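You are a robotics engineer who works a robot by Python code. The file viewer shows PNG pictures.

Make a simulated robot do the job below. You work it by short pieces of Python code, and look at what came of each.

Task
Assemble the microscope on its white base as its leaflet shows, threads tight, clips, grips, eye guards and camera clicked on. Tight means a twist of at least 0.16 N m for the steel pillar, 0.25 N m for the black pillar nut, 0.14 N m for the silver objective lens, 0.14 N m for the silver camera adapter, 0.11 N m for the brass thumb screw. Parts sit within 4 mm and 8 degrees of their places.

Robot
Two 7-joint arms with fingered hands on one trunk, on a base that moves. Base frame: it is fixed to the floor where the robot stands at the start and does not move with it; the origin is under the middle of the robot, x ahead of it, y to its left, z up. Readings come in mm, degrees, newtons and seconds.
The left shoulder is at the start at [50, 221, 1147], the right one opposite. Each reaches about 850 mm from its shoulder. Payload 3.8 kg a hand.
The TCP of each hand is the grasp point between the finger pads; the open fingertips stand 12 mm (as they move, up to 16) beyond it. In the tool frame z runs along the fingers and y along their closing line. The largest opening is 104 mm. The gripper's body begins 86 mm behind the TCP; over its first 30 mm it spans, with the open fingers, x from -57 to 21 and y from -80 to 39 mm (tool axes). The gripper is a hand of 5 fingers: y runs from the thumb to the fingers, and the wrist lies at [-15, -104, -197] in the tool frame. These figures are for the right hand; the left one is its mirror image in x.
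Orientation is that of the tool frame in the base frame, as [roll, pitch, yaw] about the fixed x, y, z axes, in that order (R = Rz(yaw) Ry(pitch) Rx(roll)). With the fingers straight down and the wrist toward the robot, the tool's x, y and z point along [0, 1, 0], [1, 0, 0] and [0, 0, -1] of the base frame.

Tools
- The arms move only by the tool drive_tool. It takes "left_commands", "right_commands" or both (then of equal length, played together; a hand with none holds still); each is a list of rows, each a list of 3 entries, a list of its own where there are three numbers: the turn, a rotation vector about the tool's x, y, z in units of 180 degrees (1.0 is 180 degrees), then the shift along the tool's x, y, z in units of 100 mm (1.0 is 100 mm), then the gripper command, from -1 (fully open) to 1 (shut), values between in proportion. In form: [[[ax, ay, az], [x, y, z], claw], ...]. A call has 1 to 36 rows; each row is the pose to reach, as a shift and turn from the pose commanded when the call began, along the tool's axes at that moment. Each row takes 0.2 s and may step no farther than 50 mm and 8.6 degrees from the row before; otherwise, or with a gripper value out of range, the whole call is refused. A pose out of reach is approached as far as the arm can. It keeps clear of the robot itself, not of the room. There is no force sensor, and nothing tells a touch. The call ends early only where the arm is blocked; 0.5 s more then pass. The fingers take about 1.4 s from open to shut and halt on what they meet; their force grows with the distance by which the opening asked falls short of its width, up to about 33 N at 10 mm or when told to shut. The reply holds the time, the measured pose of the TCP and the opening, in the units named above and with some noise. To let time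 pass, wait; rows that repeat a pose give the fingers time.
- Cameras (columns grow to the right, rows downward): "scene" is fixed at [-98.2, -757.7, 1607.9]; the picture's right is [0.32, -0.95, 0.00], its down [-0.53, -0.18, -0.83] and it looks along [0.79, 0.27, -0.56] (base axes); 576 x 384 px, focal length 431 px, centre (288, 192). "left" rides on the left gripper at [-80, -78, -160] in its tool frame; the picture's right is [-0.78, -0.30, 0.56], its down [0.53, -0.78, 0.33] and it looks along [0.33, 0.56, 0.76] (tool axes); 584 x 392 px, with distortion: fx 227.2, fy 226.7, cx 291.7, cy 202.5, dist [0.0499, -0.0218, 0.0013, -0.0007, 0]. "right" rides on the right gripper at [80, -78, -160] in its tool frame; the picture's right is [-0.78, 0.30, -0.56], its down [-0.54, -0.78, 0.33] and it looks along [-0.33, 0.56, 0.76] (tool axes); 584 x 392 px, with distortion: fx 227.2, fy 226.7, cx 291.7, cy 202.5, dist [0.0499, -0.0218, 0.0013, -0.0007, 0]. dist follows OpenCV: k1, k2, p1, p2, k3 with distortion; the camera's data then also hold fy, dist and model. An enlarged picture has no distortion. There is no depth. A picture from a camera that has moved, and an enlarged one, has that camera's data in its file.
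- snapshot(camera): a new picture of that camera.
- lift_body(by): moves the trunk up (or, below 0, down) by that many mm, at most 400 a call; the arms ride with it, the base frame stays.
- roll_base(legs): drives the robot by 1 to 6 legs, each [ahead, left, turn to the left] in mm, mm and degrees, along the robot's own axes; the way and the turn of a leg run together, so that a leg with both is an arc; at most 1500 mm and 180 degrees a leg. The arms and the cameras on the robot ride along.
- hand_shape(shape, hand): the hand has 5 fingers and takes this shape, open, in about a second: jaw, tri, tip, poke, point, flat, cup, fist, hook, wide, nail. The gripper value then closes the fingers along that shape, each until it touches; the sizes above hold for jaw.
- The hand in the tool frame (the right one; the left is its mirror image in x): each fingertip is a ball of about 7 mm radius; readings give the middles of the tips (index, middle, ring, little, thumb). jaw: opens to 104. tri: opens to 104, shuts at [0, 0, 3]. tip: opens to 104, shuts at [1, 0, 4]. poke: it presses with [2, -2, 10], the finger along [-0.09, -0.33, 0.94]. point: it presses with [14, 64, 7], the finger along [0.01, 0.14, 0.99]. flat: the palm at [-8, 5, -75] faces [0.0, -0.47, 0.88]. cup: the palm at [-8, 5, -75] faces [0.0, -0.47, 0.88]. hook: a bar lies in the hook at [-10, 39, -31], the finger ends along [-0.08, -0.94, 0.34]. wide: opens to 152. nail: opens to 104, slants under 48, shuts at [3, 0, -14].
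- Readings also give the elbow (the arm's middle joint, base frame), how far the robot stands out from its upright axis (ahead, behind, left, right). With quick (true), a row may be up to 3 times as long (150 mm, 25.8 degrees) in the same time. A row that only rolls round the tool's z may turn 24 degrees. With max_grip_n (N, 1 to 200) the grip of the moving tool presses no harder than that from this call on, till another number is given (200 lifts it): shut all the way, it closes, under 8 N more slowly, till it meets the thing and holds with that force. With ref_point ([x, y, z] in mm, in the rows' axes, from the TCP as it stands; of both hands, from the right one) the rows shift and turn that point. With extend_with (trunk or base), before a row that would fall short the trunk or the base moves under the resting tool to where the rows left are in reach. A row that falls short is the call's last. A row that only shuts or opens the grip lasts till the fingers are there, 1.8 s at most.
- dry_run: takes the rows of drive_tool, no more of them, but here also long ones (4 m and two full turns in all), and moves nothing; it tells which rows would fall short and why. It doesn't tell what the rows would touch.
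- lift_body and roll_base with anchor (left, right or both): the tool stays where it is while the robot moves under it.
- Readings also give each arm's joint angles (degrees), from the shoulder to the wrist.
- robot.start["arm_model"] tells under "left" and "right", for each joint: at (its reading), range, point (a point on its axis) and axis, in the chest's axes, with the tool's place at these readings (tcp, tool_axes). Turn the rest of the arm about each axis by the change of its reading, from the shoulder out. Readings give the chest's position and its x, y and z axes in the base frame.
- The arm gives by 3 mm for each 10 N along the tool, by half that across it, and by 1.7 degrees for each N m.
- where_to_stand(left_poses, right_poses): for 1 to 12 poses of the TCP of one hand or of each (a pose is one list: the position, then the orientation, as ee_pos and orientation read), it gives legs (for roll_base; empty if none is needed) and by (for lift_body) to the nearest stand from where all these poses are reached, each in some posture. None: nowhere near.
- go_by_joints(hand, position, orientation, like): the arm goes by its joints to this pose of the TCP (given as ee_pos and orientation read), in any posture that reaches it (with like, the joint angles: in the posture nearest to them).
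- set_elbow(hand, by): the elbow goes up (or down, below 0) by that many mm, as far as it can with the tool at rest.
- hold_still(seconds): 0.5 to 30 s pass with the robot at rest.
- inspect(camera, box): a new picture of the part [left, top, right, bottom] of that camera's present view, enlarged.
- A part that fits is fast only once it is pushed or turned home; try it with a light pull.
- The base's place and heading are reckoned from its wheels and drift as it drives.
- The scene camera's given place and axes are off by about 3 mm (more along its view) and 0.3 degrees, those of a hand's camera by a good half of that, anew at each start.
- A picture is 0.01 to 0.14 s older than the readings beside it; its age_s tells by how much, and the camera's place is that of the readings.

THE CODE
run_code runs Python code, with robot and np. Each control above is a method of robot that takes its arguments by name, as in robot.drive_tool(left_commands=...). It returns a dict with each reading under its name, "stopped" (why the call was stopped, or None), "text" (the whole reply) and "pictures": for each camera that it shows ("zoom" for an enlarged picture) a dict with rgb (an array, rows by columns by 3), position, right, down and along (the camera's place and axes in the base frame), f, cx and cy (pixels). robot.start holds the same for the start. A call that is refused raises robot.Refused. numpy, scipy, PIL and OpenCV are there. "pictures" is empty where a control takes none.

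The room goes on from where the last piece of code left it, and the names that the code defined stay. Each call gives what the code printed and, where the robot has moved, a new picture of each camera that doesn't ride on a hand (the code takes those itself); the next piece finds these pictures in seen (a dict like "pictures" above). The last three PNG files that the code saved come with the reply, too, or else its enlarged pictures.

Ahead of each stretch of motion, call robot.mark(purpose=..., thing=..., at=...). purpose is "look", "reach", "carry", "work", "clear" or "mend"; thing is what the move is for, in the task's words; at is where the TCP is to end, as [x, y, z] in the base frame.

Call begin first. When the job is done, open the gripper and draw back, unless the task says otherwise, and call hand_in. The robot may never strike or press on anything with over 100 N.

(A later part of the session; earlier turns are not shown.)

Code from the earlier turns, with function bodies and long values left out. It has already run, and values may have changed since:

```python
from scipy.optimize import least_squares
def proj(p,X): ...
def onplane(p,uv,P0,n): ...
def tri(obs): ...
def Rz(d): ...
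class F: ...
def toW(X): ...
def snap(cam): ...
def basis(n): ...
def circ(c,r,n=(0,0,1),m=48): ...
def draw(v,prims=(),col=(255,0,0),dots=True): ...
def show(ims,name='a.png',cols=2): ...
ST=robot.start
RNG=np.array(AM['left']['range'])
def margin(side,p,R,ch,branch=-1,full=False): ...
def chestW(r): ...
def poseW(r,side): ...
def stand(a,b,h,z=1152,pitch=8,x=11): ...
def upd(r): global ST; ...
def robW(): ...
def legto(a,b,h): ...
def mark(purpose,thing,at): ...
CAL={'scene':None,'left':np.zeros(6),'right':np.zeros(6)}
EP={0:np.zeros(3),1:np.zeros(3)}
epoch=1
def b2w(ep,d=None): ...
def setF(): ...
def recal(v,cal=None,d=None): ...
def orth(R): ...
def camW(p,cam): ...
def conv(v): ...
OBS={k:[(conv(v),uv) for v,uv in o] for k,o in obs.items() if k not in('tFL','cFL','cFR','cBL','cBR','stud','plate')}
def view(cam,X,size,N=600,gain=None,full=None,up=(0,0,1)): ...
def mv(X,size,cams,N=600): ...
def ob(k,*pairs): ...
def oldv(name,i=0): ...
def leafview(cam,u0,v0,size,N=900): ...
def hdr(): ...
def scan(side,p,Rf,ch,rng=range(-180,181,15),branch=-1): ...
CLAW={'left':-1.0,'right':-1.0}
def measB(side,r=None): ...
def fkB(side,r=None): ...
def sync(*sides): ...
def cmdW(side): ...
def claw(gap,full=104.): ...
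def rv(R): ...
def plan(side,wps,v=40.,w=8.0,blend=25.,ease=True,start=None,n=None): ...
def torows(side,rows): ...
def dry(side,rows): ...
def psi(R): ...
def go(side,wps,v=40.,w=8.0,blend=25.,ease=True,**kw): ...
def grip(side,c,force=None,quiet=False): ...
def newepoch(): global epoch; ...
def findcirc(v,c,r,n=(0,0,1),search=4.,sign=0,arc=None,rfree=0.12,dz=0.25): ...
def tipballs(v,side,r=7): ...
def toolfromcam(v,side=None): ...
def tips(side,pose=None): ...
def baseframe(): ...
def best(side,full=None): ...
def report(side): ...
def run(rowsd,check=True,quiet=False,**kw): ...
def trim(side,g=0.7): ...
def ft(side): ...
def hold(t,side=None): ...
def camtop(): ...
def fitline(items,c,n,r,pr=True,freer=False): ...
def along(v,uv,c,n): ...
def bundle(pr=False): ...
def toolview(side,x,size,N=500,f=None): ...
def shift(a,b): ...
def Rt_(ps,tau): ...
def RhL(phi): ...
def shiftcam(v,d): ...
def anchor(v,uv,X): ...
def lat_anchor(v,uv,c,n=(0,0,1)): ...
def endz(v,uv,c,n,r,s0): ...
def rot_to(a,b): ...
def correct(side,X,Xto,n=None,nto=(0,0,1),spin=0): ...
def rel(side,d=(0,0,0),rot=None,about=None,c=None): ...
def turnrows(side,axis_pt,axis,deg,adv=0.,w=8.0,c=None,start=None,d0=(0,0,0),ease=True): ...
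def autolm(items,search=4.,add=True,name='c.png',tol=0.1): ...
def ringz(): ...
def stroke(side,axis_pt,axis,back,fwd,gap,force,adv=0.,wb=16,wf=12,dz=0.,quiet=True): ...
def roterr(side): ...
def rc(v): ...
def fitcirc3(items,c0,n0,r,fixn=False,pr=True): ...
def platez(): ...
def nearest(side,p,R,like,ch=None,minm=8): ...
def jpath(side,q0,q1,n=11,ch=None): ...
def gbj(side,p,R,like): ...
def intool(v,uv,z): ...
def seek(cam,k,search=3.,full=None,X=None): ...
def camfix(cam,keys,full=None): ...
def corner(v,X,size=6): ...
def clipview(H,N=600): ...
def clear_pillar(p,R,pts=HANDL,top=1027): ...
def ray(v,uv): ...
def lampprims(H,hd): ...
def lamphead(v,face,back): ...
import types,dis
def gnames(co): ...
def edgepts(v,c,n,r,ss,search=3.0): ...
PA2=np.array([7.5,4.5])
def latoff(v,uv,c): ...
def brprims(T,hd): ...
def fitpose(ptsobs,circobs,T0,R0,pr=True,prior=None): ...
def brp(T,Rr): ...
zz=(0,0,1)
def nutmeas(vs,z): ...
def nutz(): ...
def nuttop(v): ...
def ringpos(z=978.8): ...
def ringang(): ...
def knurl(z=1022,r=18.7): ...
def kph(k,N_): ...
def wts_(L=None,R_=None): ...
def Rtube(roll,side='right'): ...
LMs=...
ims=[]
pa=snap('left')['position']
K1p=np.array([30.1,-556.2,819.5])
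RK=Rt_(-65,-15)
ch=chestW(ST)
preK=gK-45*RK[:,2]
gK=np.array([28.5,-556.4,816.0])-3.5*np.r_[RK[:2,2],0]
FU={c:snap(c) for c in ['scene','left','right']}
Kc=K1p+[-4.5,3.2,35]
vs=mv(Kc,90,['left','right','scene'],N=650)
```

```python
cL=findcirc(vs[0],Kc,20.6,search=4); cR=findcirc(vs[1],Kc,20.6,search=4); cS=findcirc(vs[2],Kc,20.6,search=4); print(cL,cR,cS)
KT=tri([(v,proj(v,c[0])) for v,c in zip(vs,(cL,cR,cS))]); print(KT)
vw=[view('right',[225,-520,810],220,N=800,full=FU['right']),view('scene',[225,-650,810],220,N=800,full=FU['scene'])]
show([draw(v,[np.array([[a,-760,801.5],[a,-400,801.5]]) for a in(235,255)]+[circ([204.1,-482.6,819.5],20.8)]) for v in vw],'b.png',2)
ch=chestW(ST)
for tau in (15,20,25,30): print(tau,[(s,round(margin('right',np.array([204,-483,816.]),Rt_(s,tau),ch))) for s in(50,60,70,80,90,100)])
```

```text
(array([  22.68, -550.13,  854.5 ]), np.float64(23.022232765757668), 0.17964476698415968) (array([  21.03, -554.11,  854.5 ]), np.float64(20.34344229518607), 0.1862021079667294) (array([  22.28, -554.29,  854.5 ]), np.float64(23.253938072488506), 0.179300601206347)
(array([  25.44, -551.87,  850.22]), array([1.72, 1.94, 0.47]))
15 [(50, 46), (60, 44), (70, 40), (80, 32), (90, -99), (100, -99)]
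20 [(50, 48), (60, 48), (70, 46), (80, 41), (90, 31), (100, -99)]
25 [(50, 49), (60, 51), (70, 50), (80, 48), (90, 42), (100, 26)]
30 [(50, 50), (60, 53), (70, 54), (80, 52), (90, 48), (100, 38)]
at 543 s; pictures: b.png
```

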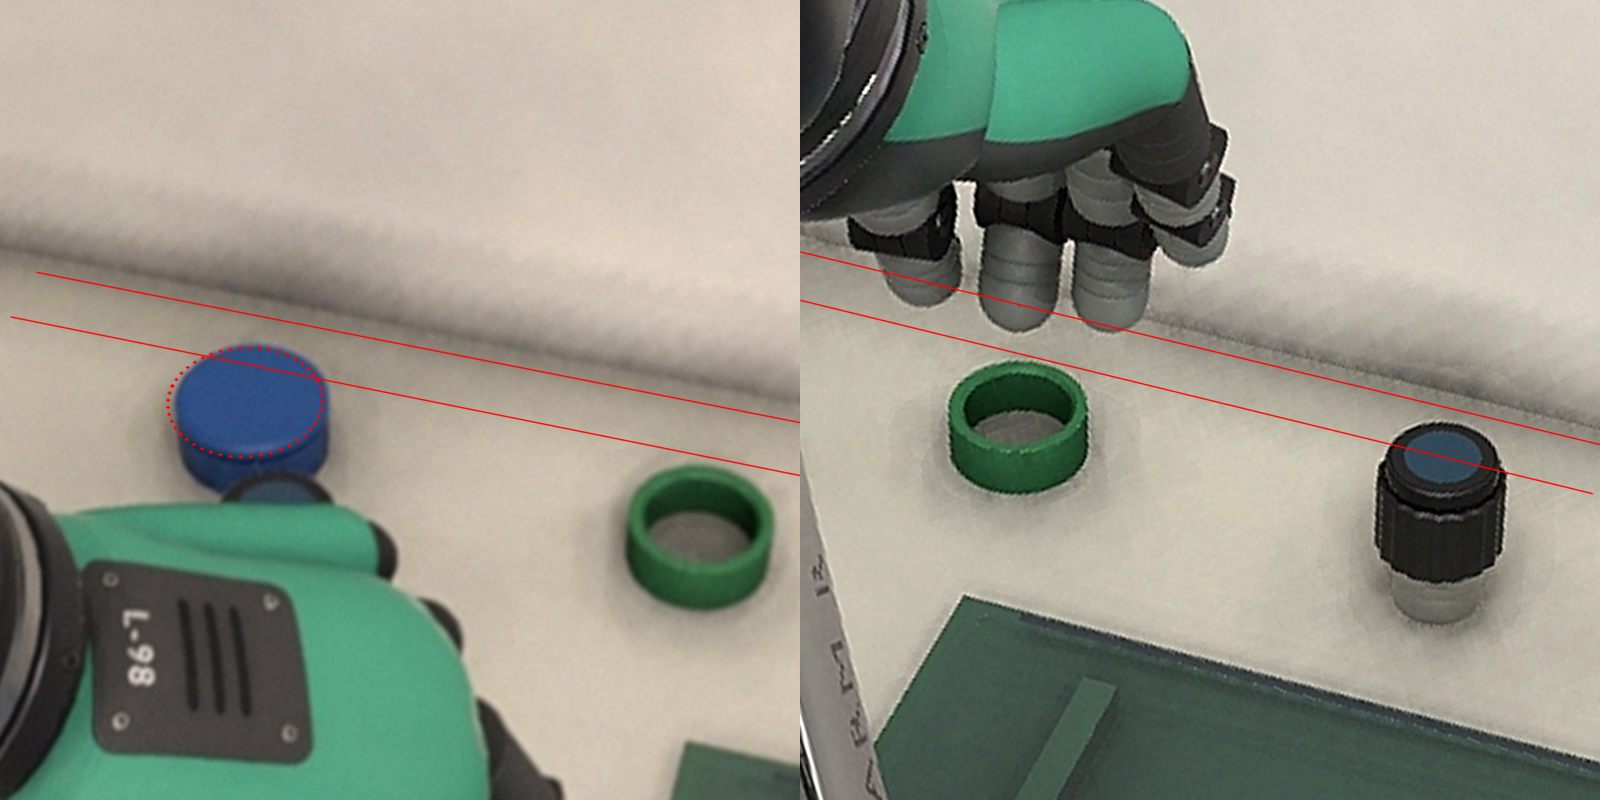

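```python
co=[(vs[0],u,(0,0,-1.5),20.7,zz) for u in[(180,340),(470,340)]]+[(vs[0],(325,234),(0,0,-.3),19.8,zz),(vs[0],(325,533),(0,0,-18),20.5,zz)]+[(vs[1],u,(0,0,-1.5),20.7,zz) for u in[(177,345),(468,345)]]+[(vs[1],(320,528),(0,0,-18),20.5,zz),(vs[2],(161,338),(0,0,-1.5),20.7,zz),(vs[2],(310,226),(0,0,-.3),19.8,zz),(vs[2],(310,532),(0,0,-18),20.5,zz)]
Tk,Rk_=fitpose([],co,Kc,np.eye(3),prior=[9,9,9,.03,.03,.001])
pm,Rm=best('left',FU['left']); print('in tool',Rm.T@(Tk-pm),Rm.T@Rk_[:,2])
p,R=cmdW('left'); KL_t=Rm.T@(Tk-18*Rk_[:,2]-pm); print(KL_t)
SHc=np.r_[PA2,1015]+Rz(180.1)@[46.4,0,-29]; wB=Rz(180.1)@np.array([0,-1.,0]); print(SHc,wB)
RLs=Rt_(0.1,75); pL=SHc+wB*(34.3+20)-RLs@KL_t; print(pL)
wl=[(p+[-60,70,110],Rt_(-58,-10),None),(np.array([-130,-200,1080.]),Rt_(-35,22),None),(np.array([-120,30,1090.]),Rt_(-10,55),None),(pL+[-15,50,50],Rt_(0,72),None),(pL,RLs,None)]
rl=plan('left',wl,v=[40,44,42,34,22],w=8,blend=50); print(len(rl),[round(clear_pillar(r[0],r[1],top=1035).min()) for r in rl])
r=upd(robot.hand_shape(shape='tri',hand='right')); CLAW['right']=-1
K2p=np.array([204.1,-483.2,819.5]); RK2=Rt_(80,18); gK2=K2p-[0,0,3.7]-3.5*np.r_[RK2[:2,2],0]; preK2=gK2-50*RK2[:,2]
pr_,Rr_=cmdW('right')
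wr=[(np.array([20,-640,1080.]),Rt_(35,8),claw(70)),(preK2+[-20,-10,60],Rt_(76,18),claw(58)),(preK2,RK2,claw(58))]
rr=plan('right',wr,v=[30,30,20],w=7,blend=50); print(len(rr))
N_=max(len(rl),len(rr)); rr=[(pr_,Rr_,-1.)]*(N_-len(rr))+rr
print([round(np.linalg.norm(a[0]-b[0])) for a,b in zip(rl,rr)]); print(dry('left',rl)); print(dry('right',rr))
```

```text
T [  23.25 -552.94  855.7 ] u [ 1.   -0.    0.01] n [-0.01 -0.    1.  ] hd -0.0 res [ 0.5  1.1 -0.7 -0.2  1.1  0.1 -0.1 -0.7 -0.6 -0.9 -0.3  0.   0.1  0.1 -0.5  0. ]
in tool [ 0.17 -1.71 -5.08] [ 0.24  0.   -0.97]
[-4.16 -1.73 12.39]
[-38.9    4.42 986.  ] [-0.  1.  0.]
[-37.29  71.76 985.19]
25 [436, 423, 412, 402, 380, 343, 308, 276, 250, 220, 194, 164, 128, 93, 74, 76, 93, 108, 123, 140, 147, 143, 128, 113, 108]
21
[373, 355, 340, 332, 330, 332, 341, 358, 381, 409, 441, 474, 505, 535, 565, 596, 622, 637, 646, 652, 652, 643, 628, 614, 609]
every row is in reach
left fingertips at the last pose, as now bent (base frame): [[999.0, -234.0, 993.0], [1003.0, -230.0, 975.0], [1019.0, -156.0, 978.0], [1023.0, -148.0, 968.0], [961.0, -204.0, 984.0]]
right hand would fall short: row 22, 23, 24, 25 (row 22: joint 1, 2 at its end (1 is at the shoulder); short by 16.0 mm and 1.0 degrees; another posture of the arm reaches the last pose; with extend_with the robot looks for a place from which the rows are in reach)
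right fingertips at the last pose, as now bent (base frame): [[899.0, -753.0, 858.0], [912.0, -764.0, 863.0], [865.0, -810.0, 922.0], [871.0, -819.0, 929.0], [824.0, -843.0, 862.0]]
at 543 s; pictures: scene
```

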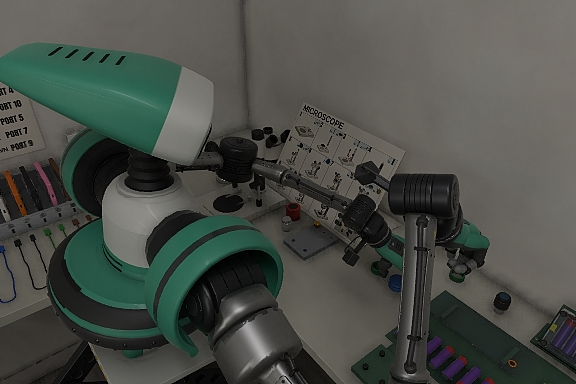

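```python
print(RNG)
ch=chestW(ST)
RRs=Rt_(0.1,-72); pRs=SHc-wB*(34.3+20)-RRs@np.array([4.9,-1.7,12.2])
for nm,(p_,R_) in {'now':cmdW('right'),'mid':wr[0][:2],'pre':(preK2,RK2),'grasp':(gK2,RK2),'shaft':(pRs,RRs),'screw':(np.array([-112,-75,967.]),Rt_(0,-90))}.items():
    for br in (-1,1):
        m=margin('right',p_,R_,ch,branch=br,full=True); print(nm,br,round(float(m[0])),m[1].round() if m[1] is not None else None,m[2].round() if m[2] is not None else None)
print(ST['right_joint angles'],toW(ST['right_elbow']))
print(nearest('right',preK2,RK2,ST['right_joint angles']))
```

```text
[[ -66.  170.]
 [ -23.  147.]
 [-147.  147.]
 [   2.  144.]
 [-164.  164.]
 [-115.  115.]
 [-172.  172.]]
now -1 10 [-55.  73. 106. 134.  97. -93.  27.] [-495. -874. 1131.]
now 1 10 [ -55.   73.  106.  134.  -83.   93. -153.] [-495. -874. 1131.]
mid -1 34 [ 126.   75. -100.  110.   94.  -66.    0.] [-344. -858. 1195.]
mid 1 10 [ -1. 135.   8. 110. -45.  36. 162.] [-378. -787. 1353.]
pre -1 50 [ 87.  30. -88.  56. 110. -49. -70.] [-178. -700. 1102.]
pre 1 50 [ 87.  30. -88.  56. -70.  49. 110.] [-178. -700. 1102.]
grasp -1 39 [ 83.  23. -88.  42. 115. -48. -80.] [-170. -666. 1081.]
grasp 1 39 [ 83.  23. -88.  42. -65.  48. 100.] [-170. -666. 1081.]
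shaft -1 29 [ 70.   6. -84.  95.   2. -40. 143.] [-183. -582. 1016.]
shaft 1 -10 [ 139.  -30. -145.   95.  174.   44.   72.] [-246. -423. 1295.]
screw -1 23 [  93.    0. -120.  103.  -31.  -60. -147.] [-155. -555. 1110.]
screw 1 22 [ 62.  10. -94. 103. 142.  43.   2.] [-208. -601.  976.]
[-4.1, 70.9, 62.2, 133.5, 88.8, -106.8, 27.4] [-441.33 -865.99 1079.5 ]
(np.float64(452.8797015033932), array([ 61.63,  13.49, -24.79,  56.03,  56.63, -74.23, -73.14]), array([-195.41, -636.93, 1002.74]), np.float64(29.03916356886168))
at 543 s; pictures: none, as the robot has not moved
```

```python
for nm,wr in {'late':[(np.array([20,-650,1060.]),Rt_(0,0),claw(70)),(np.array([120,-550,980.]),Rt_(25,10),claw(60)),(preK2+[-15,-10,50],Rt_(72,18),claw(58)),(preK2,RK2,claw(58))],
 'low':[(np.array([-100,-700,1000.]),Rt_(0,0),claw(70)),(np.array([100,-580,960.]),Rt_(35,10),claw(60)),(preK2+[-15,-10,50],Rt_(72,18),claw(58)),(preK2,RK2,claw(58))],
 'neg':[(np.array([-20,-680,1060.]),Rt_(-20,0),claw(70)),(np.array([130,-560,980.]),Rt_(0,10),claw(60)),(preK2+[-15,-10,50],Rt_(72,18),claw(58)),(preK2,RK2,claw(58))],
 'early':[(np.array([-100,-660,1080.]),Rt_(50,15),claw(70)),(np.array([100,-560,980.]),Rt_(70,18),claw(60)),(preK2+[-15,-10,50],Rt_(78,18),claw(58)),(preK2,RK2,claw(58))]}.items():
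    rr=plan('right',wr,v=[36,32,26,20],w=8,blend=50); print(nm,len(rr),dry('right',rr).split('\n')[0][:200])
print(jpath('right',ST['right_joint angles'],[85,35,-85,65,105,-52,-62]))
```

```text
late 22 right hand would fall short: row 19, 20, 21, 22 (row 19: joint 1, 2 at its end (1 is at the shoulder); short by 11.0 mm and 2.0 degrees; another posture of the arm reaches the last pose; with extend_w
low 21 right hand would fall short: row 18, 19, 20, 21 (row 18: joint 1, 2 at its end (1 is at the shoulder); short by 8.0 mm and 2.0 degrees; another posture of the arm reaches the last pose; with extend_wi
neg 25 right hand would fall short: row 22, 23, 24, 25 (row 22: joint 1, 2 at its end (1 is at the shoulder); short by 10.0 mm and 3.0 degrees; another posture of the arm reaches the last pose; with extend_w
early 23 right hand would fall short: row 20, 21, 22, 23 (row 20: joint 1, 2 at its end (1 is at the shoulder); short by 12.0 mm and 1.0 degrees; another posture of the arm reaches the last pose; with extend_w
0.0 tcp [-161. -731. 1133.] wrist [-265. -748. 1330.] elbow [-439. -870. 1079.] z [ 0.  0. -1.]
0.1 tcp [-128. -722. 1110.] wrist [-222. -780. 1304.] elbow [-423. -863. 1057.] z [-0.03  0.12 -0.99]
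0.2 tcp [ -91. -704. 1084.] wrist [-174. -798. 1270.] elbow [-402. -854. 1039.] z [-0.05  0.22 -0.97]
0.3 tcp [ -54. -675. 1057.] wrist [-123. -798. 1231.] elbow [-377. -842. 1025.] z [-0.07  0.3  -0.95]
0.4 tcp [ -18. -637. 1030.] wrist [ -73. -781. 1192.] elbow [-348. -828. 1016.] z [-0.09  0.36 -0.93]
0.5 tcp [  14. -593. 1001.] wrist [ -27. -749. 1156.] elbow [-318. -813. 1014.] z [-0.1   0.38 -0.92]
0.6 tcp [  42. -547.  971.] wrist [  12. -708. 1124.] elbow [-287. -796. 1018.] z [-0.09  0.36 -0.93]
0.7 tcp [  67. -507.  939.] wrist [  43. -663. 1097.] elbow [-258. -778. 1029.] z [-0.07  0.31 -0.95]
0.8 tcp [  90. -479.  906.] wrist [  67. -623. 1075.] elbow [-232. -760. 1046.] z [-0.01  0.22 -0.97]
0.9 tcp [ 117. -471.  876.] wrist [  86. -594. 1060.] elbow [-209. -741. 1069.] z [ 0.09  0.1  -0.99]
1.0 tcp [ 152. -488.  857.] wrist [ 103. -581. 1054.] elbow [-191. -724. 1096.] z [ 0.22 -0.06 -0.97]
None
at 543 s; pictures: scene
```

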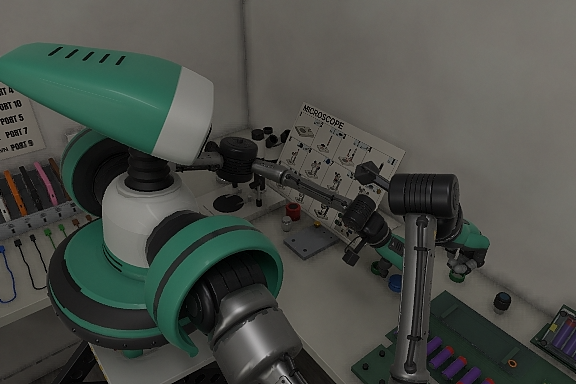

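```python
mark('carry','blue grip',pL)
run({'left':rl}); print(ft('left'),toW(ST['left_elbow']))
FU={c:snap(c) for c in ['scene','left']}
def kprims(inner,n): 
    n=np.array(n,float); return [circ(inner,20.5,n),circ(inner+16.5*n,20.7,n)]
vs=mv(SHc+wB*35,150,['left','scene'],N=900)
TB=np.r_[PA2,1015.]; RBr=Rz(180.1)
show([draw(v,brp(TB,RBr)+kprims(SHc+wB*54.3,wB)) for v in vs],'b.png',2)
pw=preK2+[-25,-10,90]; m=margin('right',pw,RK2,chestW(ST),full=True); print(m); q_=nearest('right',pw,RK2,[80,35,-75,70,95,-60,-65])[1]; print(q_); jpath('right',ST['right_joint angles'],q_)
```

```text
left t=549.4 cmd [-37.29  71.76 985.19] psi 0.1 | read [ 2.93 -1.67 -0.09] cam [ 0.89 -2.46 -1.49] fk [ 0.75 -2.11  0.99] rot [ 0.   -0.02 -0.06] gap 32.4 q [17.2, 43.3, 30.0, 75.1, 109.2, -89.9, 7.3] [' [60.0, -100.0]']
[ -8.2  21.9   3.8   9.3  22.7   4.4  25.1  -4.  -64.6  -0.5 -25.6   3.3] [-398.05   68.26  955.  ]
(np.float64(58.84740397896084), array([ 93.12,  37.99, -83.16,  69.88, 104.52, -56.15, -58.98]), array([-193.19, -737.18, 1134.4 ]))
[ 87.16  37.   -73.15  69.88  97.28 -60.4  -58.02]
0.0 tcp [-161. -731. 1133.] wrist [-265. -748. 1330.] elbow [-440. -870. 1079.] z [-0. -0. -1.]
0.1 tcp [-130. -726. 1116.] wrist [-227. -778. 1310.] elbow [-424. -863. 1059.] z [-0.01  0.1  -0.99]
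0.2 tcp [ -95. -713. 1096.] wrist [-185. -797. 1283.] elbow [-402. -855. 1043.] z [-0.02  0.19 -0.98]
0.3 tcp [ -58. -691. 1077.] wrist [-139. -800. 1254.] elbow [-377. -844. 1030.] z [-0.02  0.25 -0.97]
0.4 tcp [ -22. -659. 1057.] wrist [ -92. -789. 1226.] elbow [-349. -832. 1023.] z [-0.02  0.3  -0.96]
0.5 tcp [  14. -621. 1038.] wrist [ -46. -763. 1200.] elbow [-318. -817. 1023.] z [-0.02  0.31 -0.95]
0.6 tcp [  46. -580. 1019.] wrist [  -5. -727. 1180.] elbow [-288. -802. 1029.] z [ 0.    0.3  -0.95]
0.7 tcp [  75. -540. 1000.] wrist [  30. -686. 1164.] elbow [-259. -785. 1041.] z [ 0.04  0.25 -0.97]
0.8 tcp [ 102. -509.  980.] wrist [  58. -645. 1153.] elbow [-233. -768. 1060.] z [ 0.1   0.18 -0.98]
0.9 tcp [ 130. -490.  963.] wrist [  80. -609. 1146.] elbow [-211. -751. 1085.] z [ 0.19  0.08 -0.98]
1.0 tcp [ 163. -490.  953.] wrist [  99. -585. 1146.] elbow [-193. -734. 1114.] z [ 0.3  -0.05 -0.95]
at 549 s; pictures: scene, b.png
```

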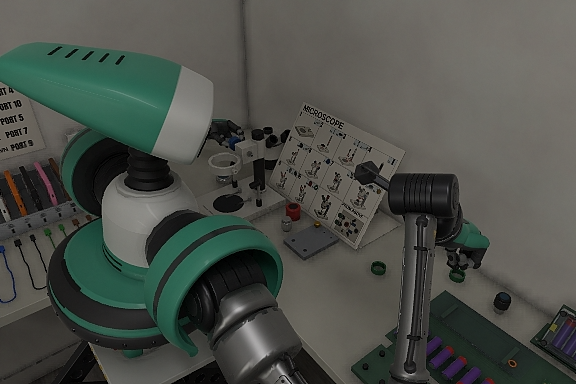

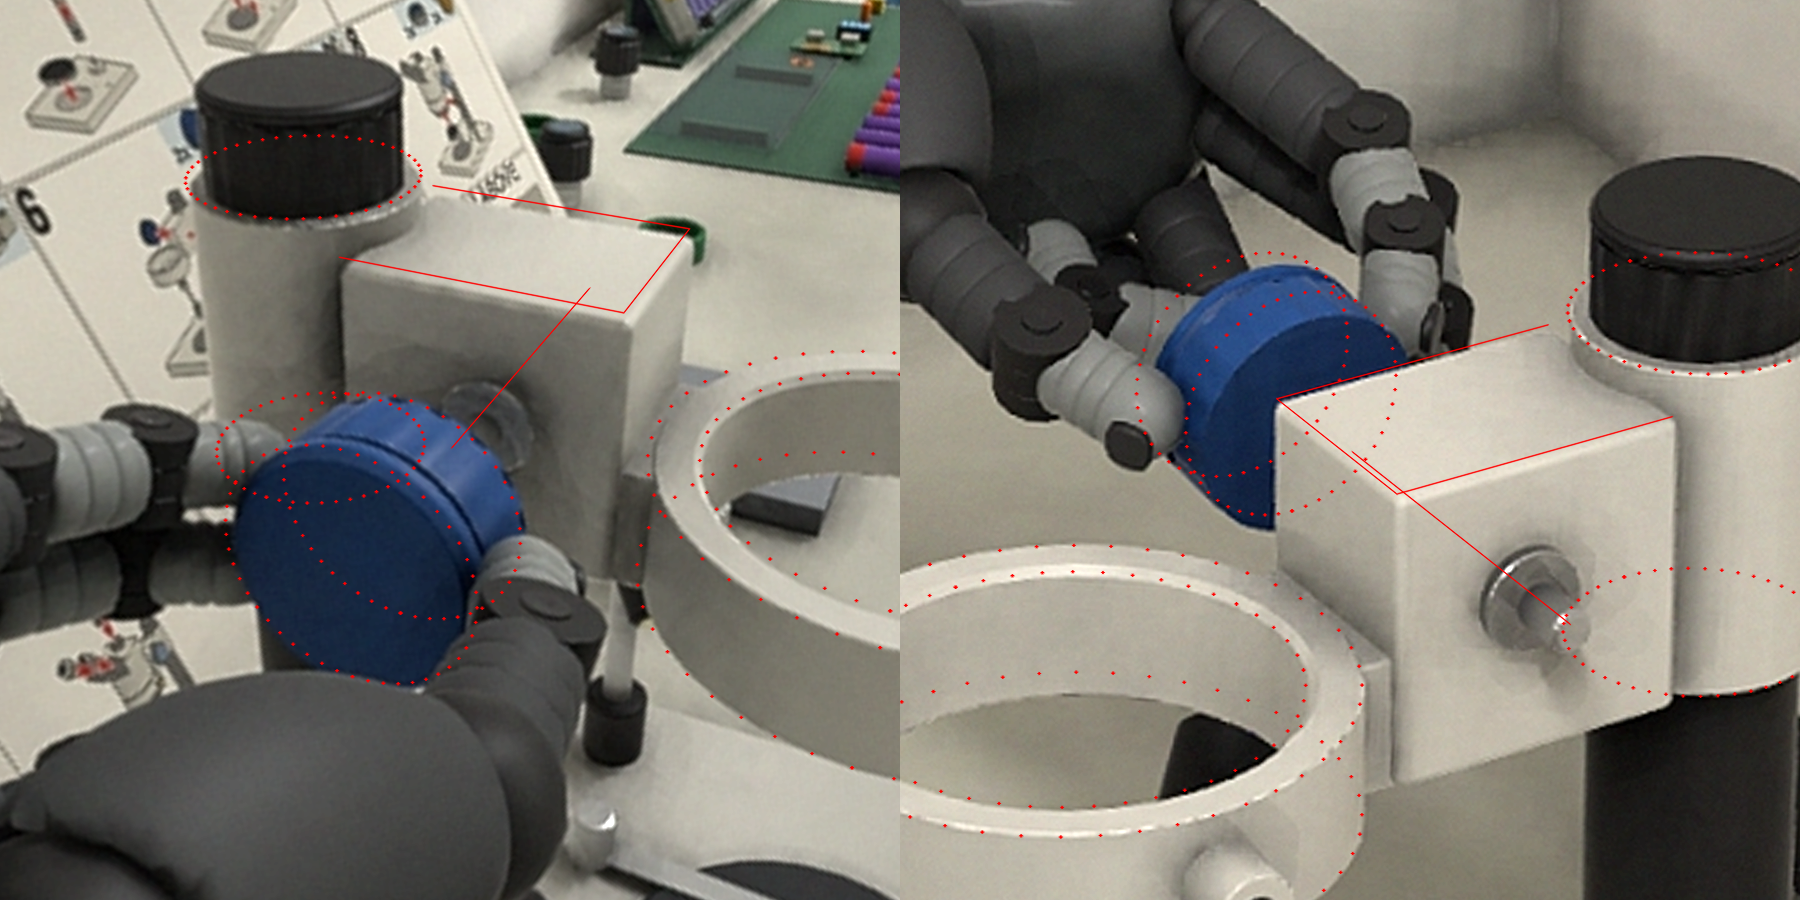

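```python
mark('reach','blue grip',preK2)
gbj('right',pw,RK2,q_)
go('right',[(preK2,RK2,claw(58))],v=25)
FU={c:snap(c) for c in ['scene','left','right']}
vs2=mv(K2p,150,['right','scene'],N=700)
c_=findcirc(vs2[0],K2p,20.6,search=3); print(c_,intool(vs2[0],proj(vs2[0],c_[0]),819.5))
show([draw(v,[circ(K2p,20.8)]) for v in vs2]+[FU['right']],'b.png',2)
```

```text
right t=553.5 cmd [ 162.82 -490.33  953.35] psi 80.0 | read [ 0.24  1.09 -0.45] cam [1.19 0.45 1.32] fk [-0.84  0.    0.13] rot [ 0.03 -0.12  0.18] gap 102.0 q [84.9, 36.5, -69.3, 70.0, 94.7, -62.1, -58.0] []
elbow [-194.31 -731.45 1102.9 ]
right t=555.2 cmd [ 187.82 -480.33  863.35] psi 80.0 | read [-0.81  0.04 -1.15] cam [0.89 0.34 0.39] fk [-0.63 -0.66  0.55] rot [ 0.05 -0.02  0.2 ] gap 61.2 q [77.9, 28.3, -68.7, 56.3, 93.7, -56.0, -68.0] [' [170.0, -30.0]']
(array([ 207.02, -485.21,  819.5 ]), np.float64(21.46713978669397), 0.30300706365074515) (array([ 206.13, -485.55,  819.11]), array([ 207.02, -485.21,  819.5 ]))
at 555 s; pictures: scene, b.png
```

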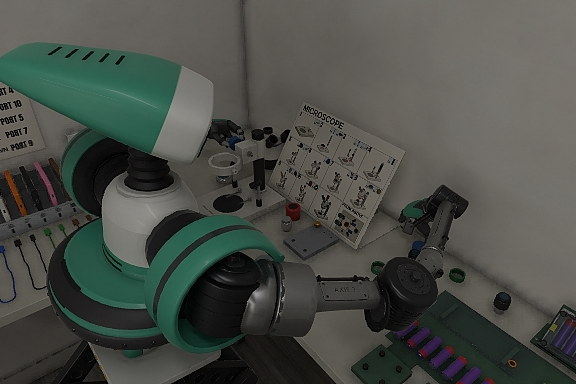

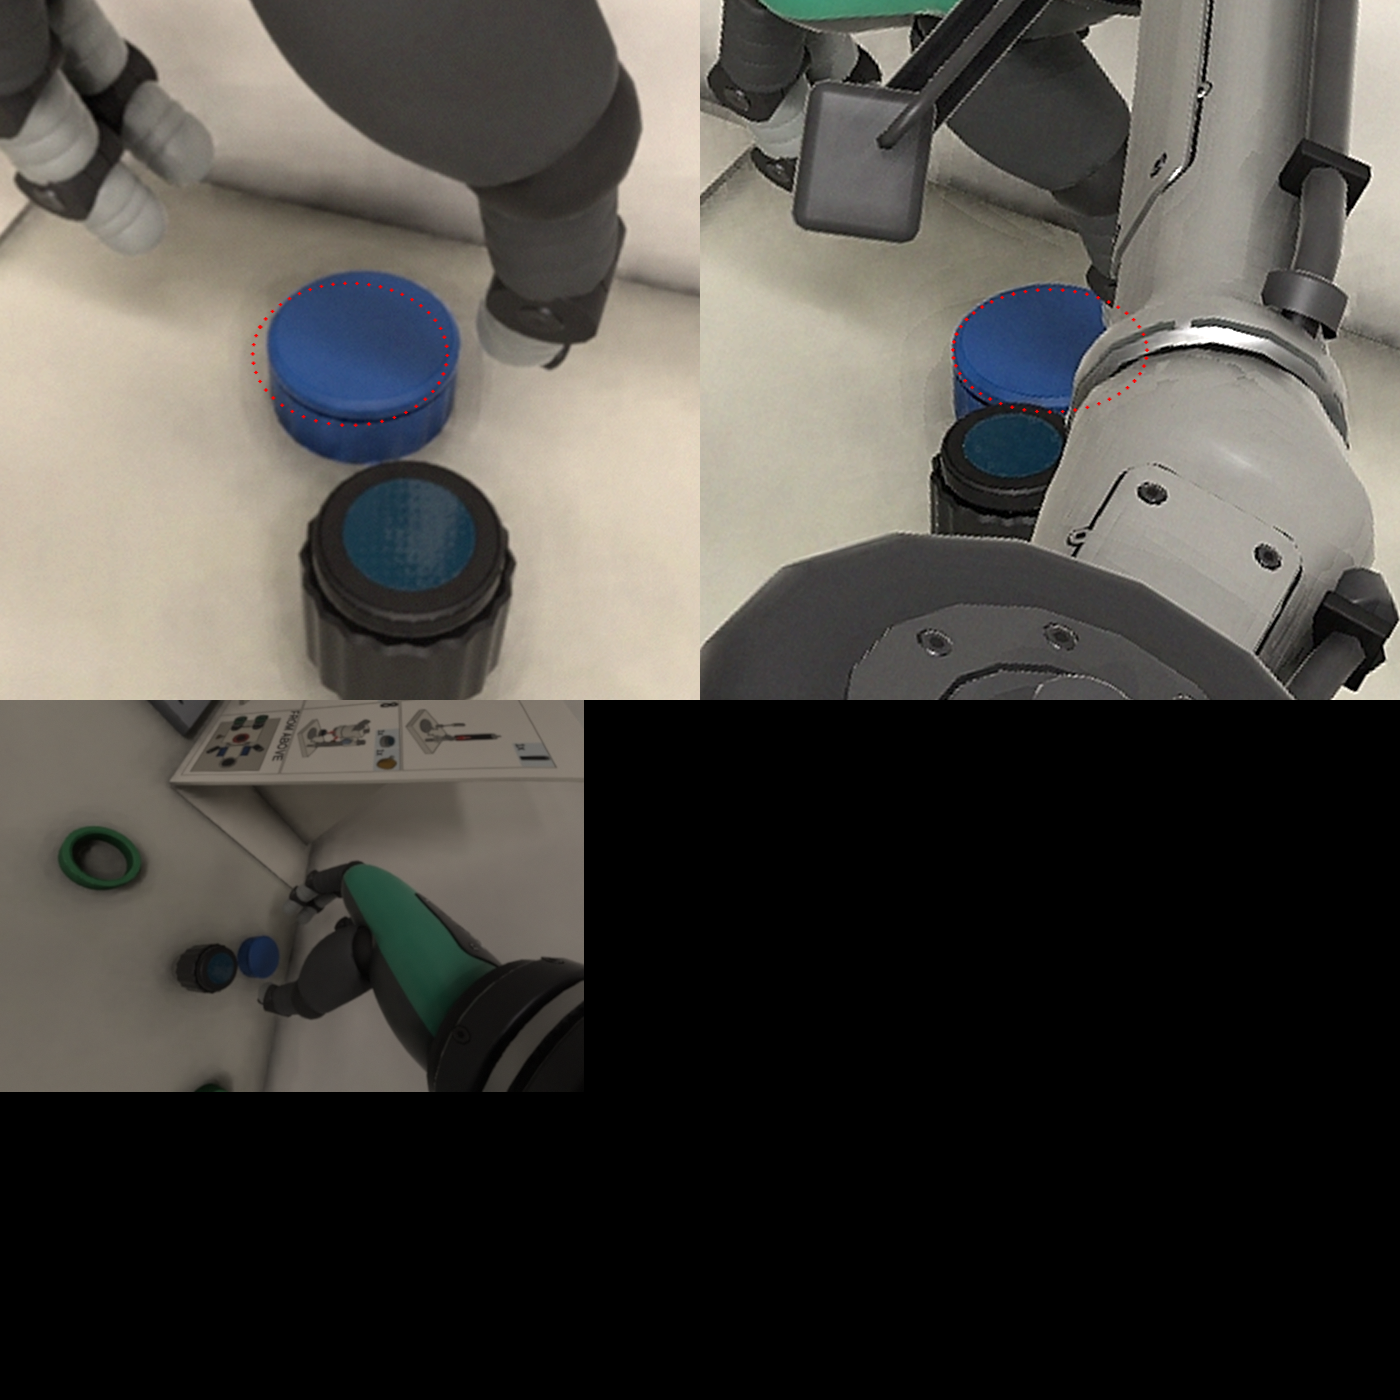

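```python
K2p=np.array([205.2,-485.3,819.5]); gK2=K2p-[0,0,3.2]-3.5*np.r_[RK2[:2,2],0]
mark('reach','blue grip',gK2)
go('right',[(gK2,RK2,claw(54))],v=18)
grip('right',1,15); print(ft('right'))
mark('carry','blue grip',pRs)
go('right',[(gK2+[-8,3,45],RK2,None)],v=18); print(ft('right'))
FU={c:snap(c) for c in ['scene','left','right']}
Kc=K2p+[-8,3,46]
vs2=mv(Kc,90,['right','scene'],N=700)
show([draw(v,[circ(Kc,20.8),circ(Kc-[0,0,18],20.5)]) for v in vs2],'b.png',3)
```

```text
right t=556.6 cmd [ 204.13 -485.11  816.3 ] psi 80.0 | read [-1.82  0.59 -0.5 ] cam [-0.6  -1.08  0.13] fk [-1.56  0.15 -1.12] rot [ 0.05 -0.1   0.21] gap 54.2 q [75.3, 21.1, -66.5, 41.9, 95.5, -54.4, -78.8] [' [30.0, -10.0]']
right t=557.9 cmd [ 204.13 -485.11  816.3 ] psi 80.0 | read [-1.63  0.48 -0.5 ] cam [-0.45 -1.29  0.18] fk [-0.84 -0.75 -0.01] rot [ 0.03 -0.12  0.2 ] gap 36.7 q [75.4, 21.2, -66.5, 42.0, 95.4, -54.4, -78.7] [' [30.0, -10.0]']
[  9.7  24.7   3.8  -8.9  24.1   4.3 -24.5  -7.5 -56.9  -0.3 -26.2   3.3]
right t=559.4 cmd [ 196.13 -482.11  861.3 ] psi 80.0 | read [ 1.83 -1.46 -0.4 ] cam [ 1.55 -0.7   0.31] fk [ 1.03 -1.47  1.43] rot [ 0.03 -0.09  0.23] gap 35.0 q [79.2, 26.5, -69.5, 51.9, 95.7, -56.2, -70.9] [' [170.0, -20.0]']
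[  9.7  24.7   3.8  -9.1  24.    3.9 -24.7  -5.1 -65.1  -0.3 -26.2   3.3]
at 559 s; pictures: scene, b.png
```

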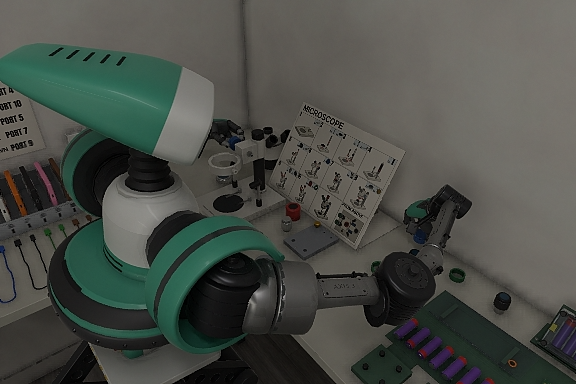

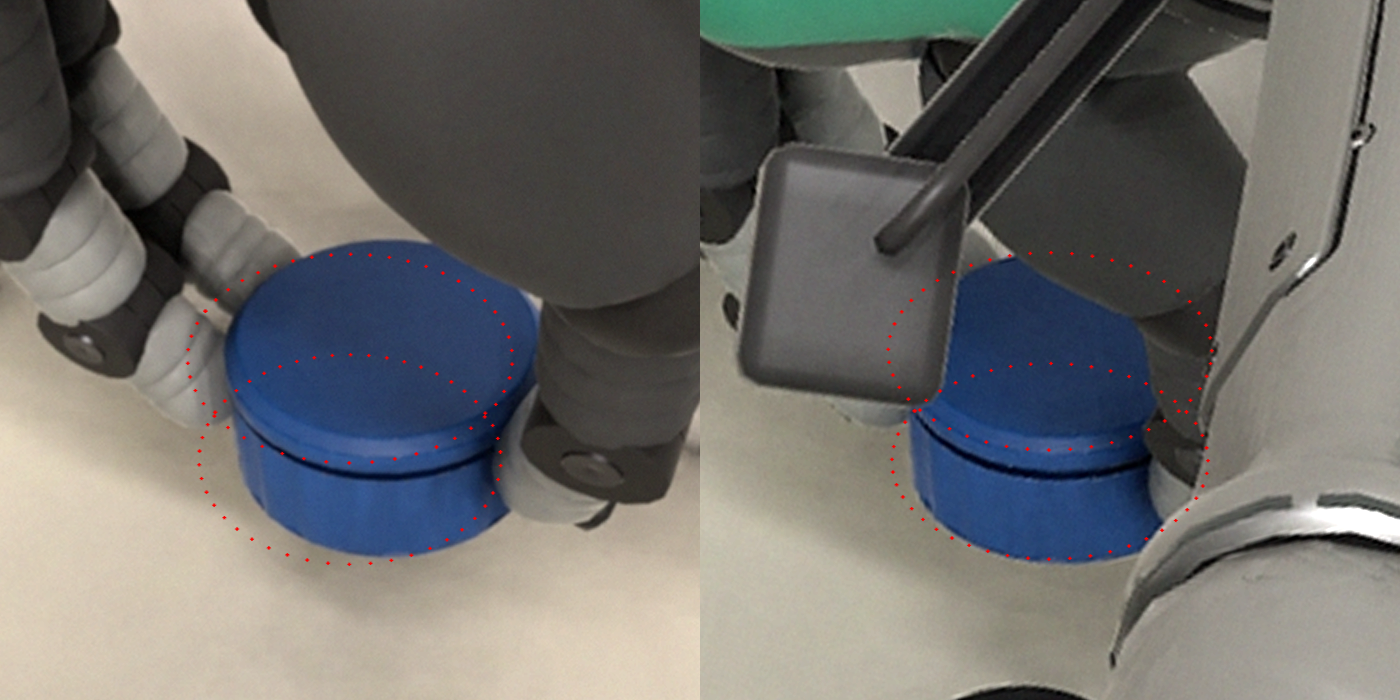

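```python
co=[(vs2[0],u,(0,0,-1.5),20.7,zz) for u in[(225,352),(542,330)]]+[(vs2[0],(380,239),(0,0,-.3),19.8,zz),(vs2[0],(380,555),(0,0,-18),20.5,zz),(vs2[0],(242,470),(0,0,-18),20.5,zz),(vs2[1],(365,562),(0,0,-18),20.5,zz),(vs2[1],(212,470),(0,0,-18),20.5,zz),(vs2[1],(310,258),(0,0,-.3),19.8,zz)]
Tk,Rk_=fitpose([],co,Kc,np.eye(3),prior=[9,9,9,.03,.03,.001])
pm,Rm=best('right',FU['right']); print('in tool',Rm.T@(Tk-pm),Rm.T@Rk_[:,2])
KR_t=Rm.T@(Tk-18*Rk_[:,2]-pm); print(KR_t)
pRs=SHc-wB*(34.3+20)-RRs@KR_t; print(pRs)
p,R=cmdW('right')
wr=[(np.array([120,-480,960.]),Rt_(62,10),None),(np.array([0,-400,1020.]),Rt_(25,-15),None),(np.array([-45,-230,1030.]),Rt_(0,-50),None),(pRs+[0,-45,15],Rt_(0,-70),None),(pRs,RRs,None)]
rr=plan('right',wr,v=[35,40,40,34,20],w=8,blend=50); print(len(rr),dry('right',rr))
for w_ in wr: print(margin('right',w_[0],w_[1],chestW(ST),full=True))
```

```text
T [ 198.01 -486.86  868.3 ] u [ 1.   -0.    0.01] n [-0.01 -0.01  1.  ] hd -0.0 res [ 0.3  0.1 -1.   0.   1.  -1.6 -2.  -0.1  0.1 -0.5  0.3  0.2 -0.4  0. ]
in tool [-3.16 -3.66 -6.38] [-0.3  -0.01 -0.95]
[ 2.26 -3.51 10.79]
[-35.28 -60.83 987.19]
23 every row is in reach
right fingertips at the last pose, as now bent (base frame): [[935.0, -334.0, 995.0], [931.0, -338.0, 977.0], [868.0, -381.0, 983.0], [862.0, -389.0, 974.0], [891.0, -309.0, 986.0]]
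(np.float64(58.7307741045247), array([ 96.01,  43.99, -86.25,  85.27,  93.52, -54.43, -24.62]), array([-208.6 , -761.8 , 1144.74]))
(np.float64(29.95847009132018), array([ 129.17,   47.06, -115.6 ,  114.04,   91.93,  -43.32,   50.06]), array([-245.37, -776.5 , 1252.94]))
(np.float64(21.483545223997567), array([ 123.21,   29.17, -114.06,  122.52,   37.55,  -38.84,  148.02]), array([-192.65, -698.62, 1254.1 ]))
(np.float64(30.031523226771753), array([ 74.42,  14.34, -84.17, 104.14,   7.98, -42.56, 141.14]), array([-174.53, -623.34, 1037.44]))
(np.float64(28.723629241980376), array([ 70.26,   5.72, -83.52,  94.79,   2.18, -40.35, 142.39]), array([-181.22, -579.52, 1017.12]))
at 559 s; pictures: scene
```

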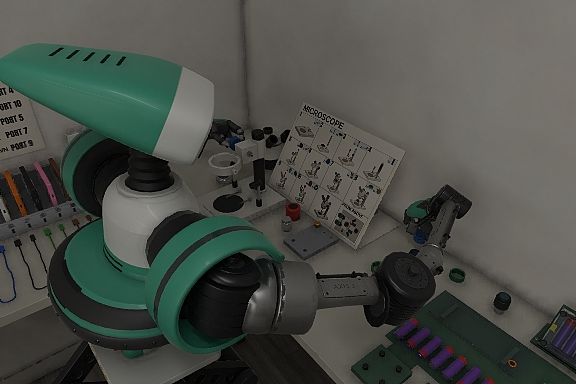

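```python
KR_t=np.array([3.3,-2.0,12.0]); pRs=SHc-wB*(34.3+20)-RRs@KR_t
wr[-2]=(pRs+[0,-45,15],Rt_(0,-70),None); wr[-1]=(pRs,RRs,None)
mark('carry','blue grip',pRs)
go('right',wr,v=[35,40,40,34,20],w=8,blend=50); print(ft('right'),toW(ST['right_elbow']))
FU={c:snap(c) for c in ['scene','left','right']}
vs=[view('left',SHc+wB*35,130,N=900,full=FU['left']),view('right',SHc-wB*35,130,N=900,full=FU['right']),view('scene',SHc,190,N=900,full=FU['scene'])]
show([draw(v,brp(TB,RBr)[4:]+kprims(SHc+wB*54.3,wB)+kprims(SHc-wB*54.3,-wB)) for v in vs],'b.png',2)
```

```text
right t=564.9 cmd [-36.78 -62.31 986.57] psi 0.1 | read [ 0.66  1.55 -1.67] cam [ 2.64 -0.5   0.3 ] fk [0.52 1.   0.93] rot [-0.2   0.04 -0.11] gap 34.4 q [59.3, 3.6, -73.5, 95.1, 3.7, -41.3, 127.0] [' [130.0, -340.0]']
[  8.4  22.8   4.2  -9.1  24.    3.9 -24.1  -5.4 -66.3  -0.3 -26.2   3.3] [-208.98 -570.46  974.8 ]
at 565 s; pictures: scene, b.png
```

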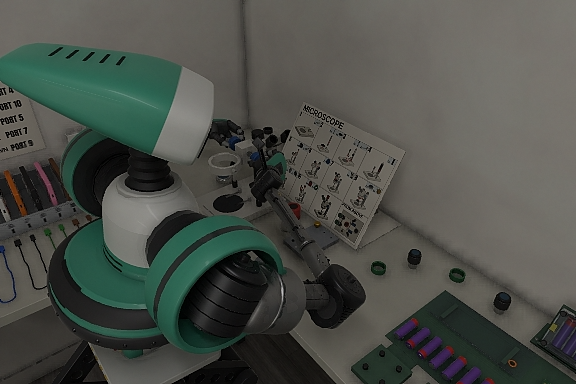

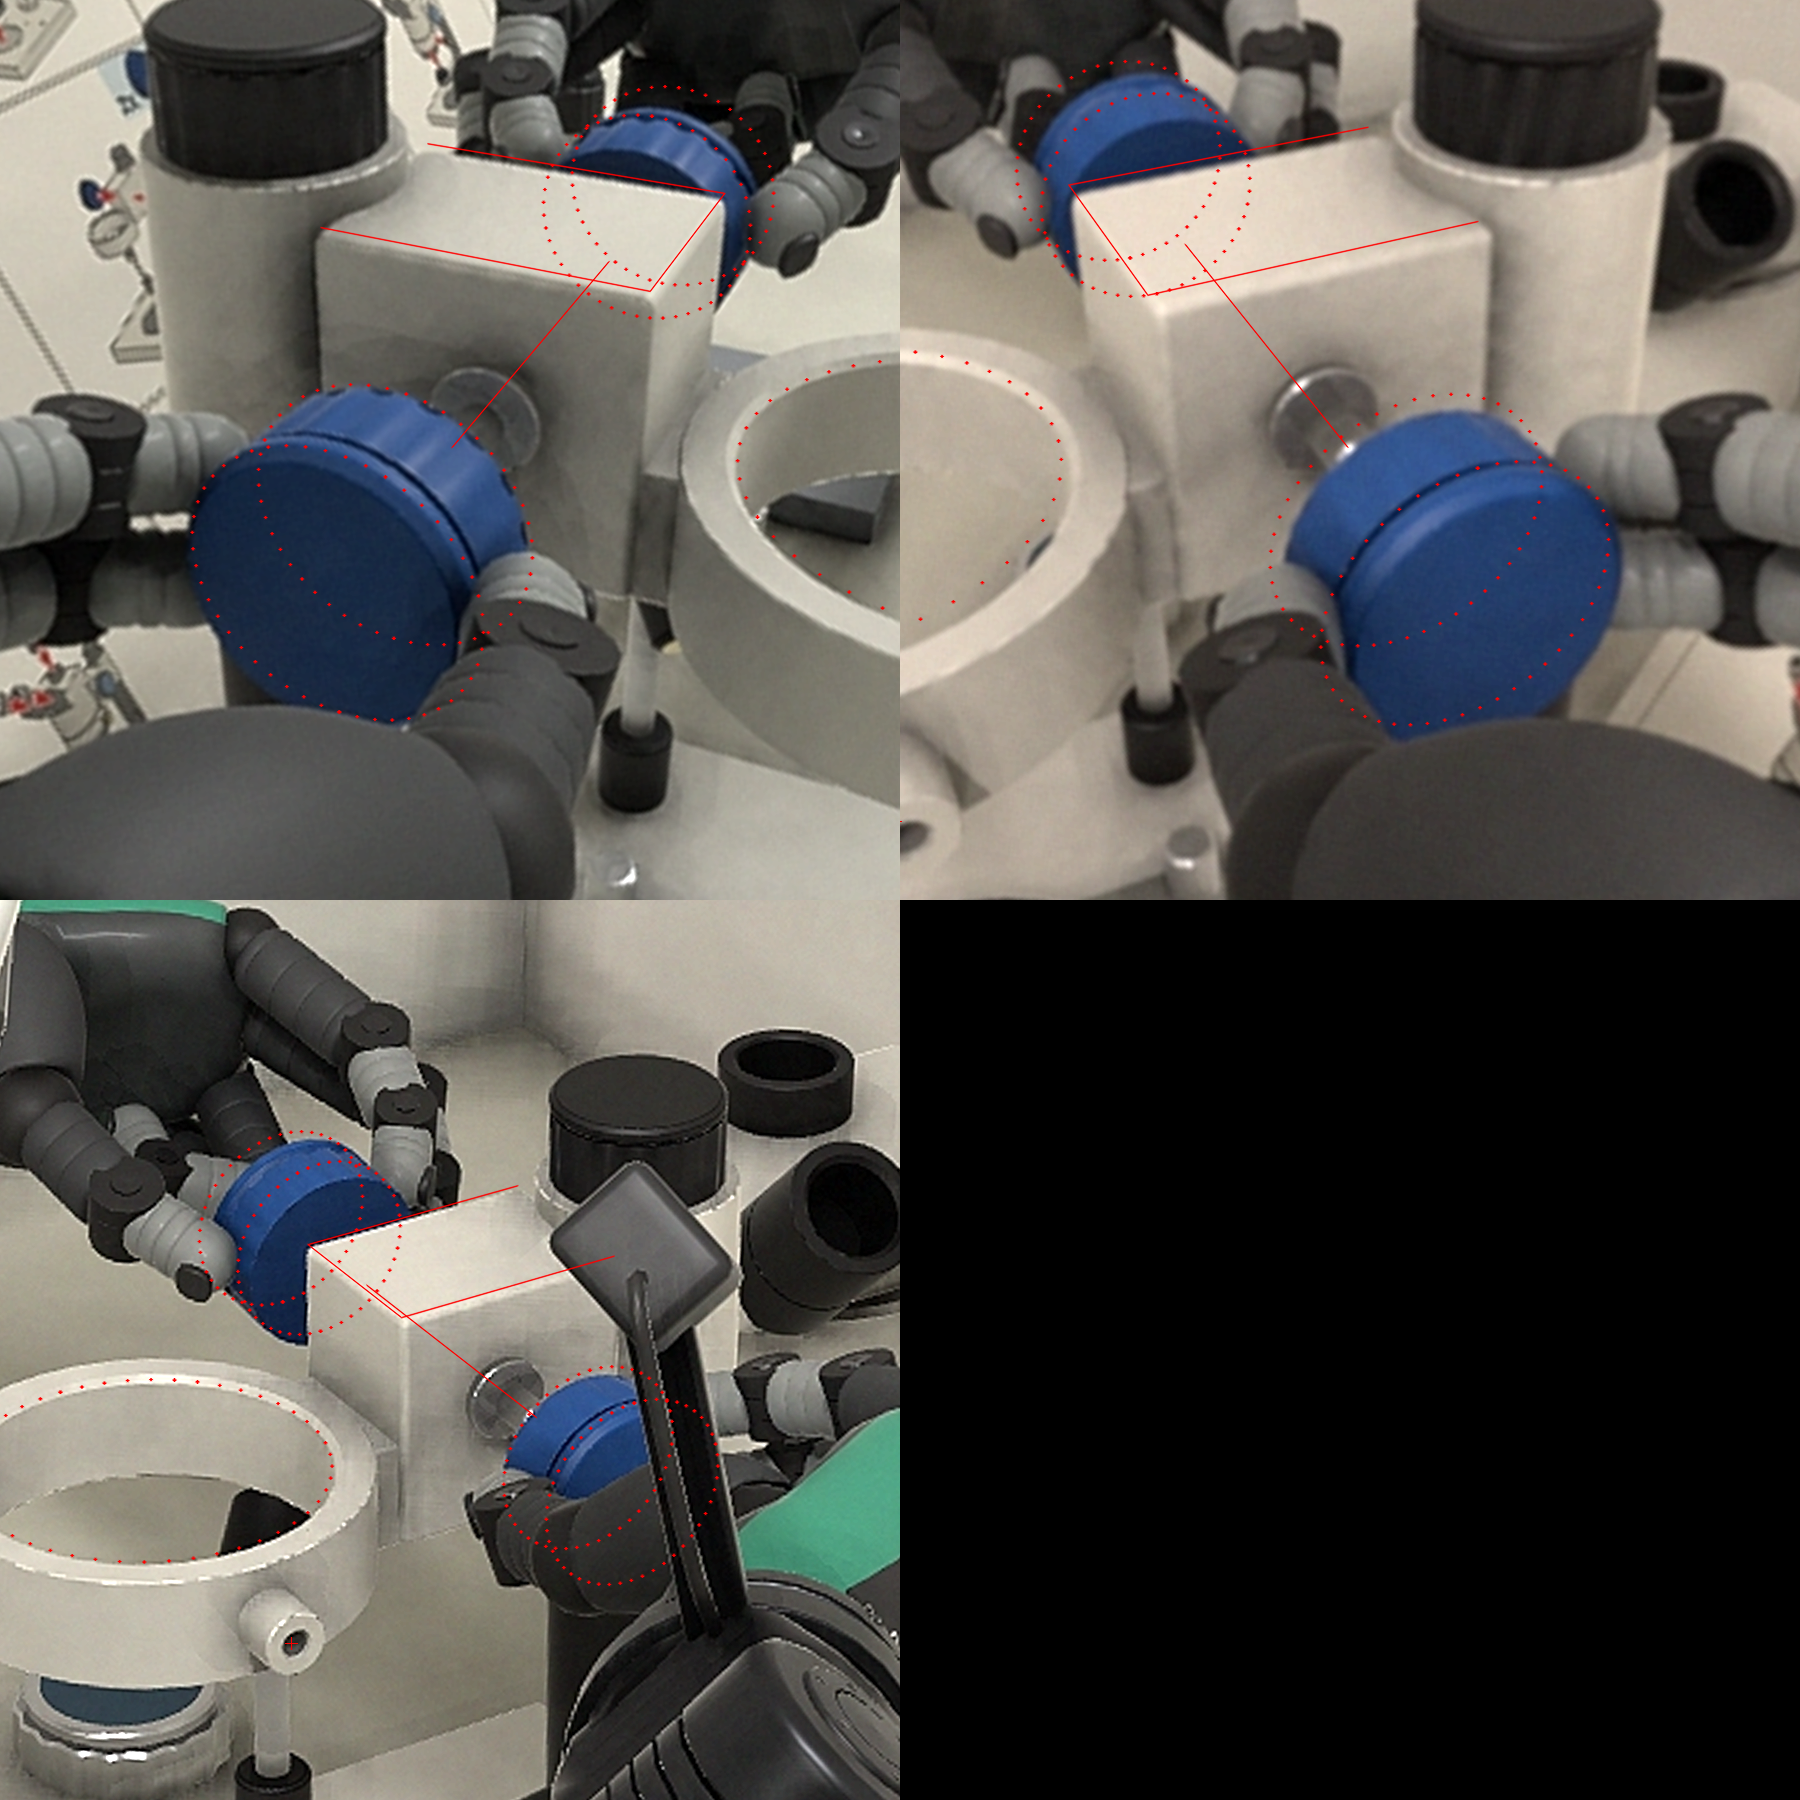

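```python
from scipy.spatial import ConvexHull
def hulldist(v,P,uv):
    q=proj(v,P); eq=ConvexHull(q).equations; D=np.linalg.norm(P.mean(0)-v['position'])
    return np.max(np.atleast_2d(np.array(uv,float))@eq[:,:2].T+eq[:,2],axis=1)*D/v['f']
def revP(c,n,prof,m=72): return np.vstack([circ(np.array(c)+s*np.array(n),r,n,m=m)[:-1] for s,r in prof])
def fitrev(items,c0,n0,prof,pn=.02,pc=9.,pr=True):
    """items: (view,[uv...]); prof: [(s,r)] along n from c"""
    n0=np.array(n0,float)/np.linalg.norm(n0); e1,e2=basis(n0); c0=np.array(c0,float)
    def un(x): n=n0+x[3]*e1+x[4]*e2; return c0+x[:3],n/np.linalg.norm(n)
    def r__(x):
        c,n=un(x); P=revP(c,n,prof); return np.r_[np.concatenate([hulldist(v,P,u) for v,u in items]),x[:3]/pc,x[3:]/pn*.4]
    s=least_squares(r__,np.zeros(5),x_scale=[1,1,1,.02,.02],diff_step=None,loss='soft_l1',f_scale=.5); c,n=un(s.x)
    if pr: print('c',c.round(2),'n',n.round(3),'res',s.fun[:-5].round(1))
    return c,n
def snapedge(v,uv,c,w=10):
    """move uv to the strongest colour edge along the radial line from pixel c"""
    from scipy.ndimage import map_coordinates as mc_, gaussian_filter as gf_
    if '_g' not in v: v['_g']=gf_(v['rgb'].astype(float),(1.2,1.2,0))
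    uv=np.array(uv,float); d=uv-np.array(c,float); d/=np.linalg.norm(d); t=np.arange(-w,w,.25); q=uv+t[:,None]*d-.5
    I=np.stack([mc_(v['_g'][...,k],[q[:,1],q[:,0]],order=1,mode='nearest') for k in range(3)],1); i=np.argmax(np.linalg.norm(np.gradient(I,axis=0),axis=1)); return q[i]+.5
cB=lambda s,t,z=-6: TB+RBr@np.array([s,t,z])
anc=[[((650,298),cB(69.7,-19)),((321,233),cB(17.7,-19)),((721,200),cB(69.7,19))],[((260,304),cB(69.7,19)),((588,229),cB(17.7,19)),((175,197),cB(69.7,-19))],[((403,421),cB(69.7,19)),((309,347),cB(69.7,-19))]]
va=[shiftcam(v,np.mean([anchor(v,u,X) for u,X in a],0)) for v,a in zip(vs,anc)]
colL=onplane(va[0],(487,419),cB(46,-20.3),wB); colR=onplane(va[1],(422,419),cB(46,20.3),wB); colS=onplane(va[2],(505,499),cB(46,20.3),wB); print(colL,colR,colS)
KPROF=[(0,20.5),(14,20.5),(15,20.8),(17,20.8),(18,19.6)]
ptsL=[[(192,530),(250,437),(365,386),(527,545),(470,425),(215,630)],[(250,73),(135,170),(348,150),(170,265)],[(315,239),(215,330),(408,310),(300,445),(250,415)]]
cenL=[(360,560),(240,180),(310,340)]
ptsR=[[(650,106),(757,200),(690,114),(600,122),(735,275)],[(555,410),(386,565),(722,555),(665,470),(470,440),(660,695)],[(610,474),(507,565),(550,495)]]
cenR=[(655,220),(555,570),(610,580)]
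KLc,KLn=fitrev([(v,[snapedge(v,u,c) for u in p_]) for v,p_,c in zip(va,ptsL,cenL)],SHc+wB*54.3,wB,KPROF)
KRc,KRn=fitrev([(v,[snapedge(v,u,c) for u in p_]) for v,p_,c in zip(va,ptsR,cenR)],SHc-wB*54.3,-wB,KPROF)
show([draw(v,[circ(KLc,20.5,KLn),circ(KLc+17*KLn,20.8,KLn),circ(KRc,20.5,KRn),circ(KRc+17*KRn,20.8,KRn)]) for v in va],'b.png',2)
```

```text
[-38.67  24.72 984.09] [-38.17 -15.88 983.71] [-38.12 -15.88 984.23]
c [-37.32  56.25 984.61] n [-0.01  1.    0.02] res [ 0.4 -0.2  0.2  0.3  0.   0.9  0.8  0.2 -0.4  0.8  0.2 -2.5  1.9  0.3  0.2]
c [-36.94 -47.   982.81] n [-0.03 -1.    0.01] res [ 0.2 -1.5  0.2 -0.7 -0.1  0.   0.   0.6 -0.4  0.1  3.3 -0.   0.6  0.6]
at 565 s; pictures: b.png
```

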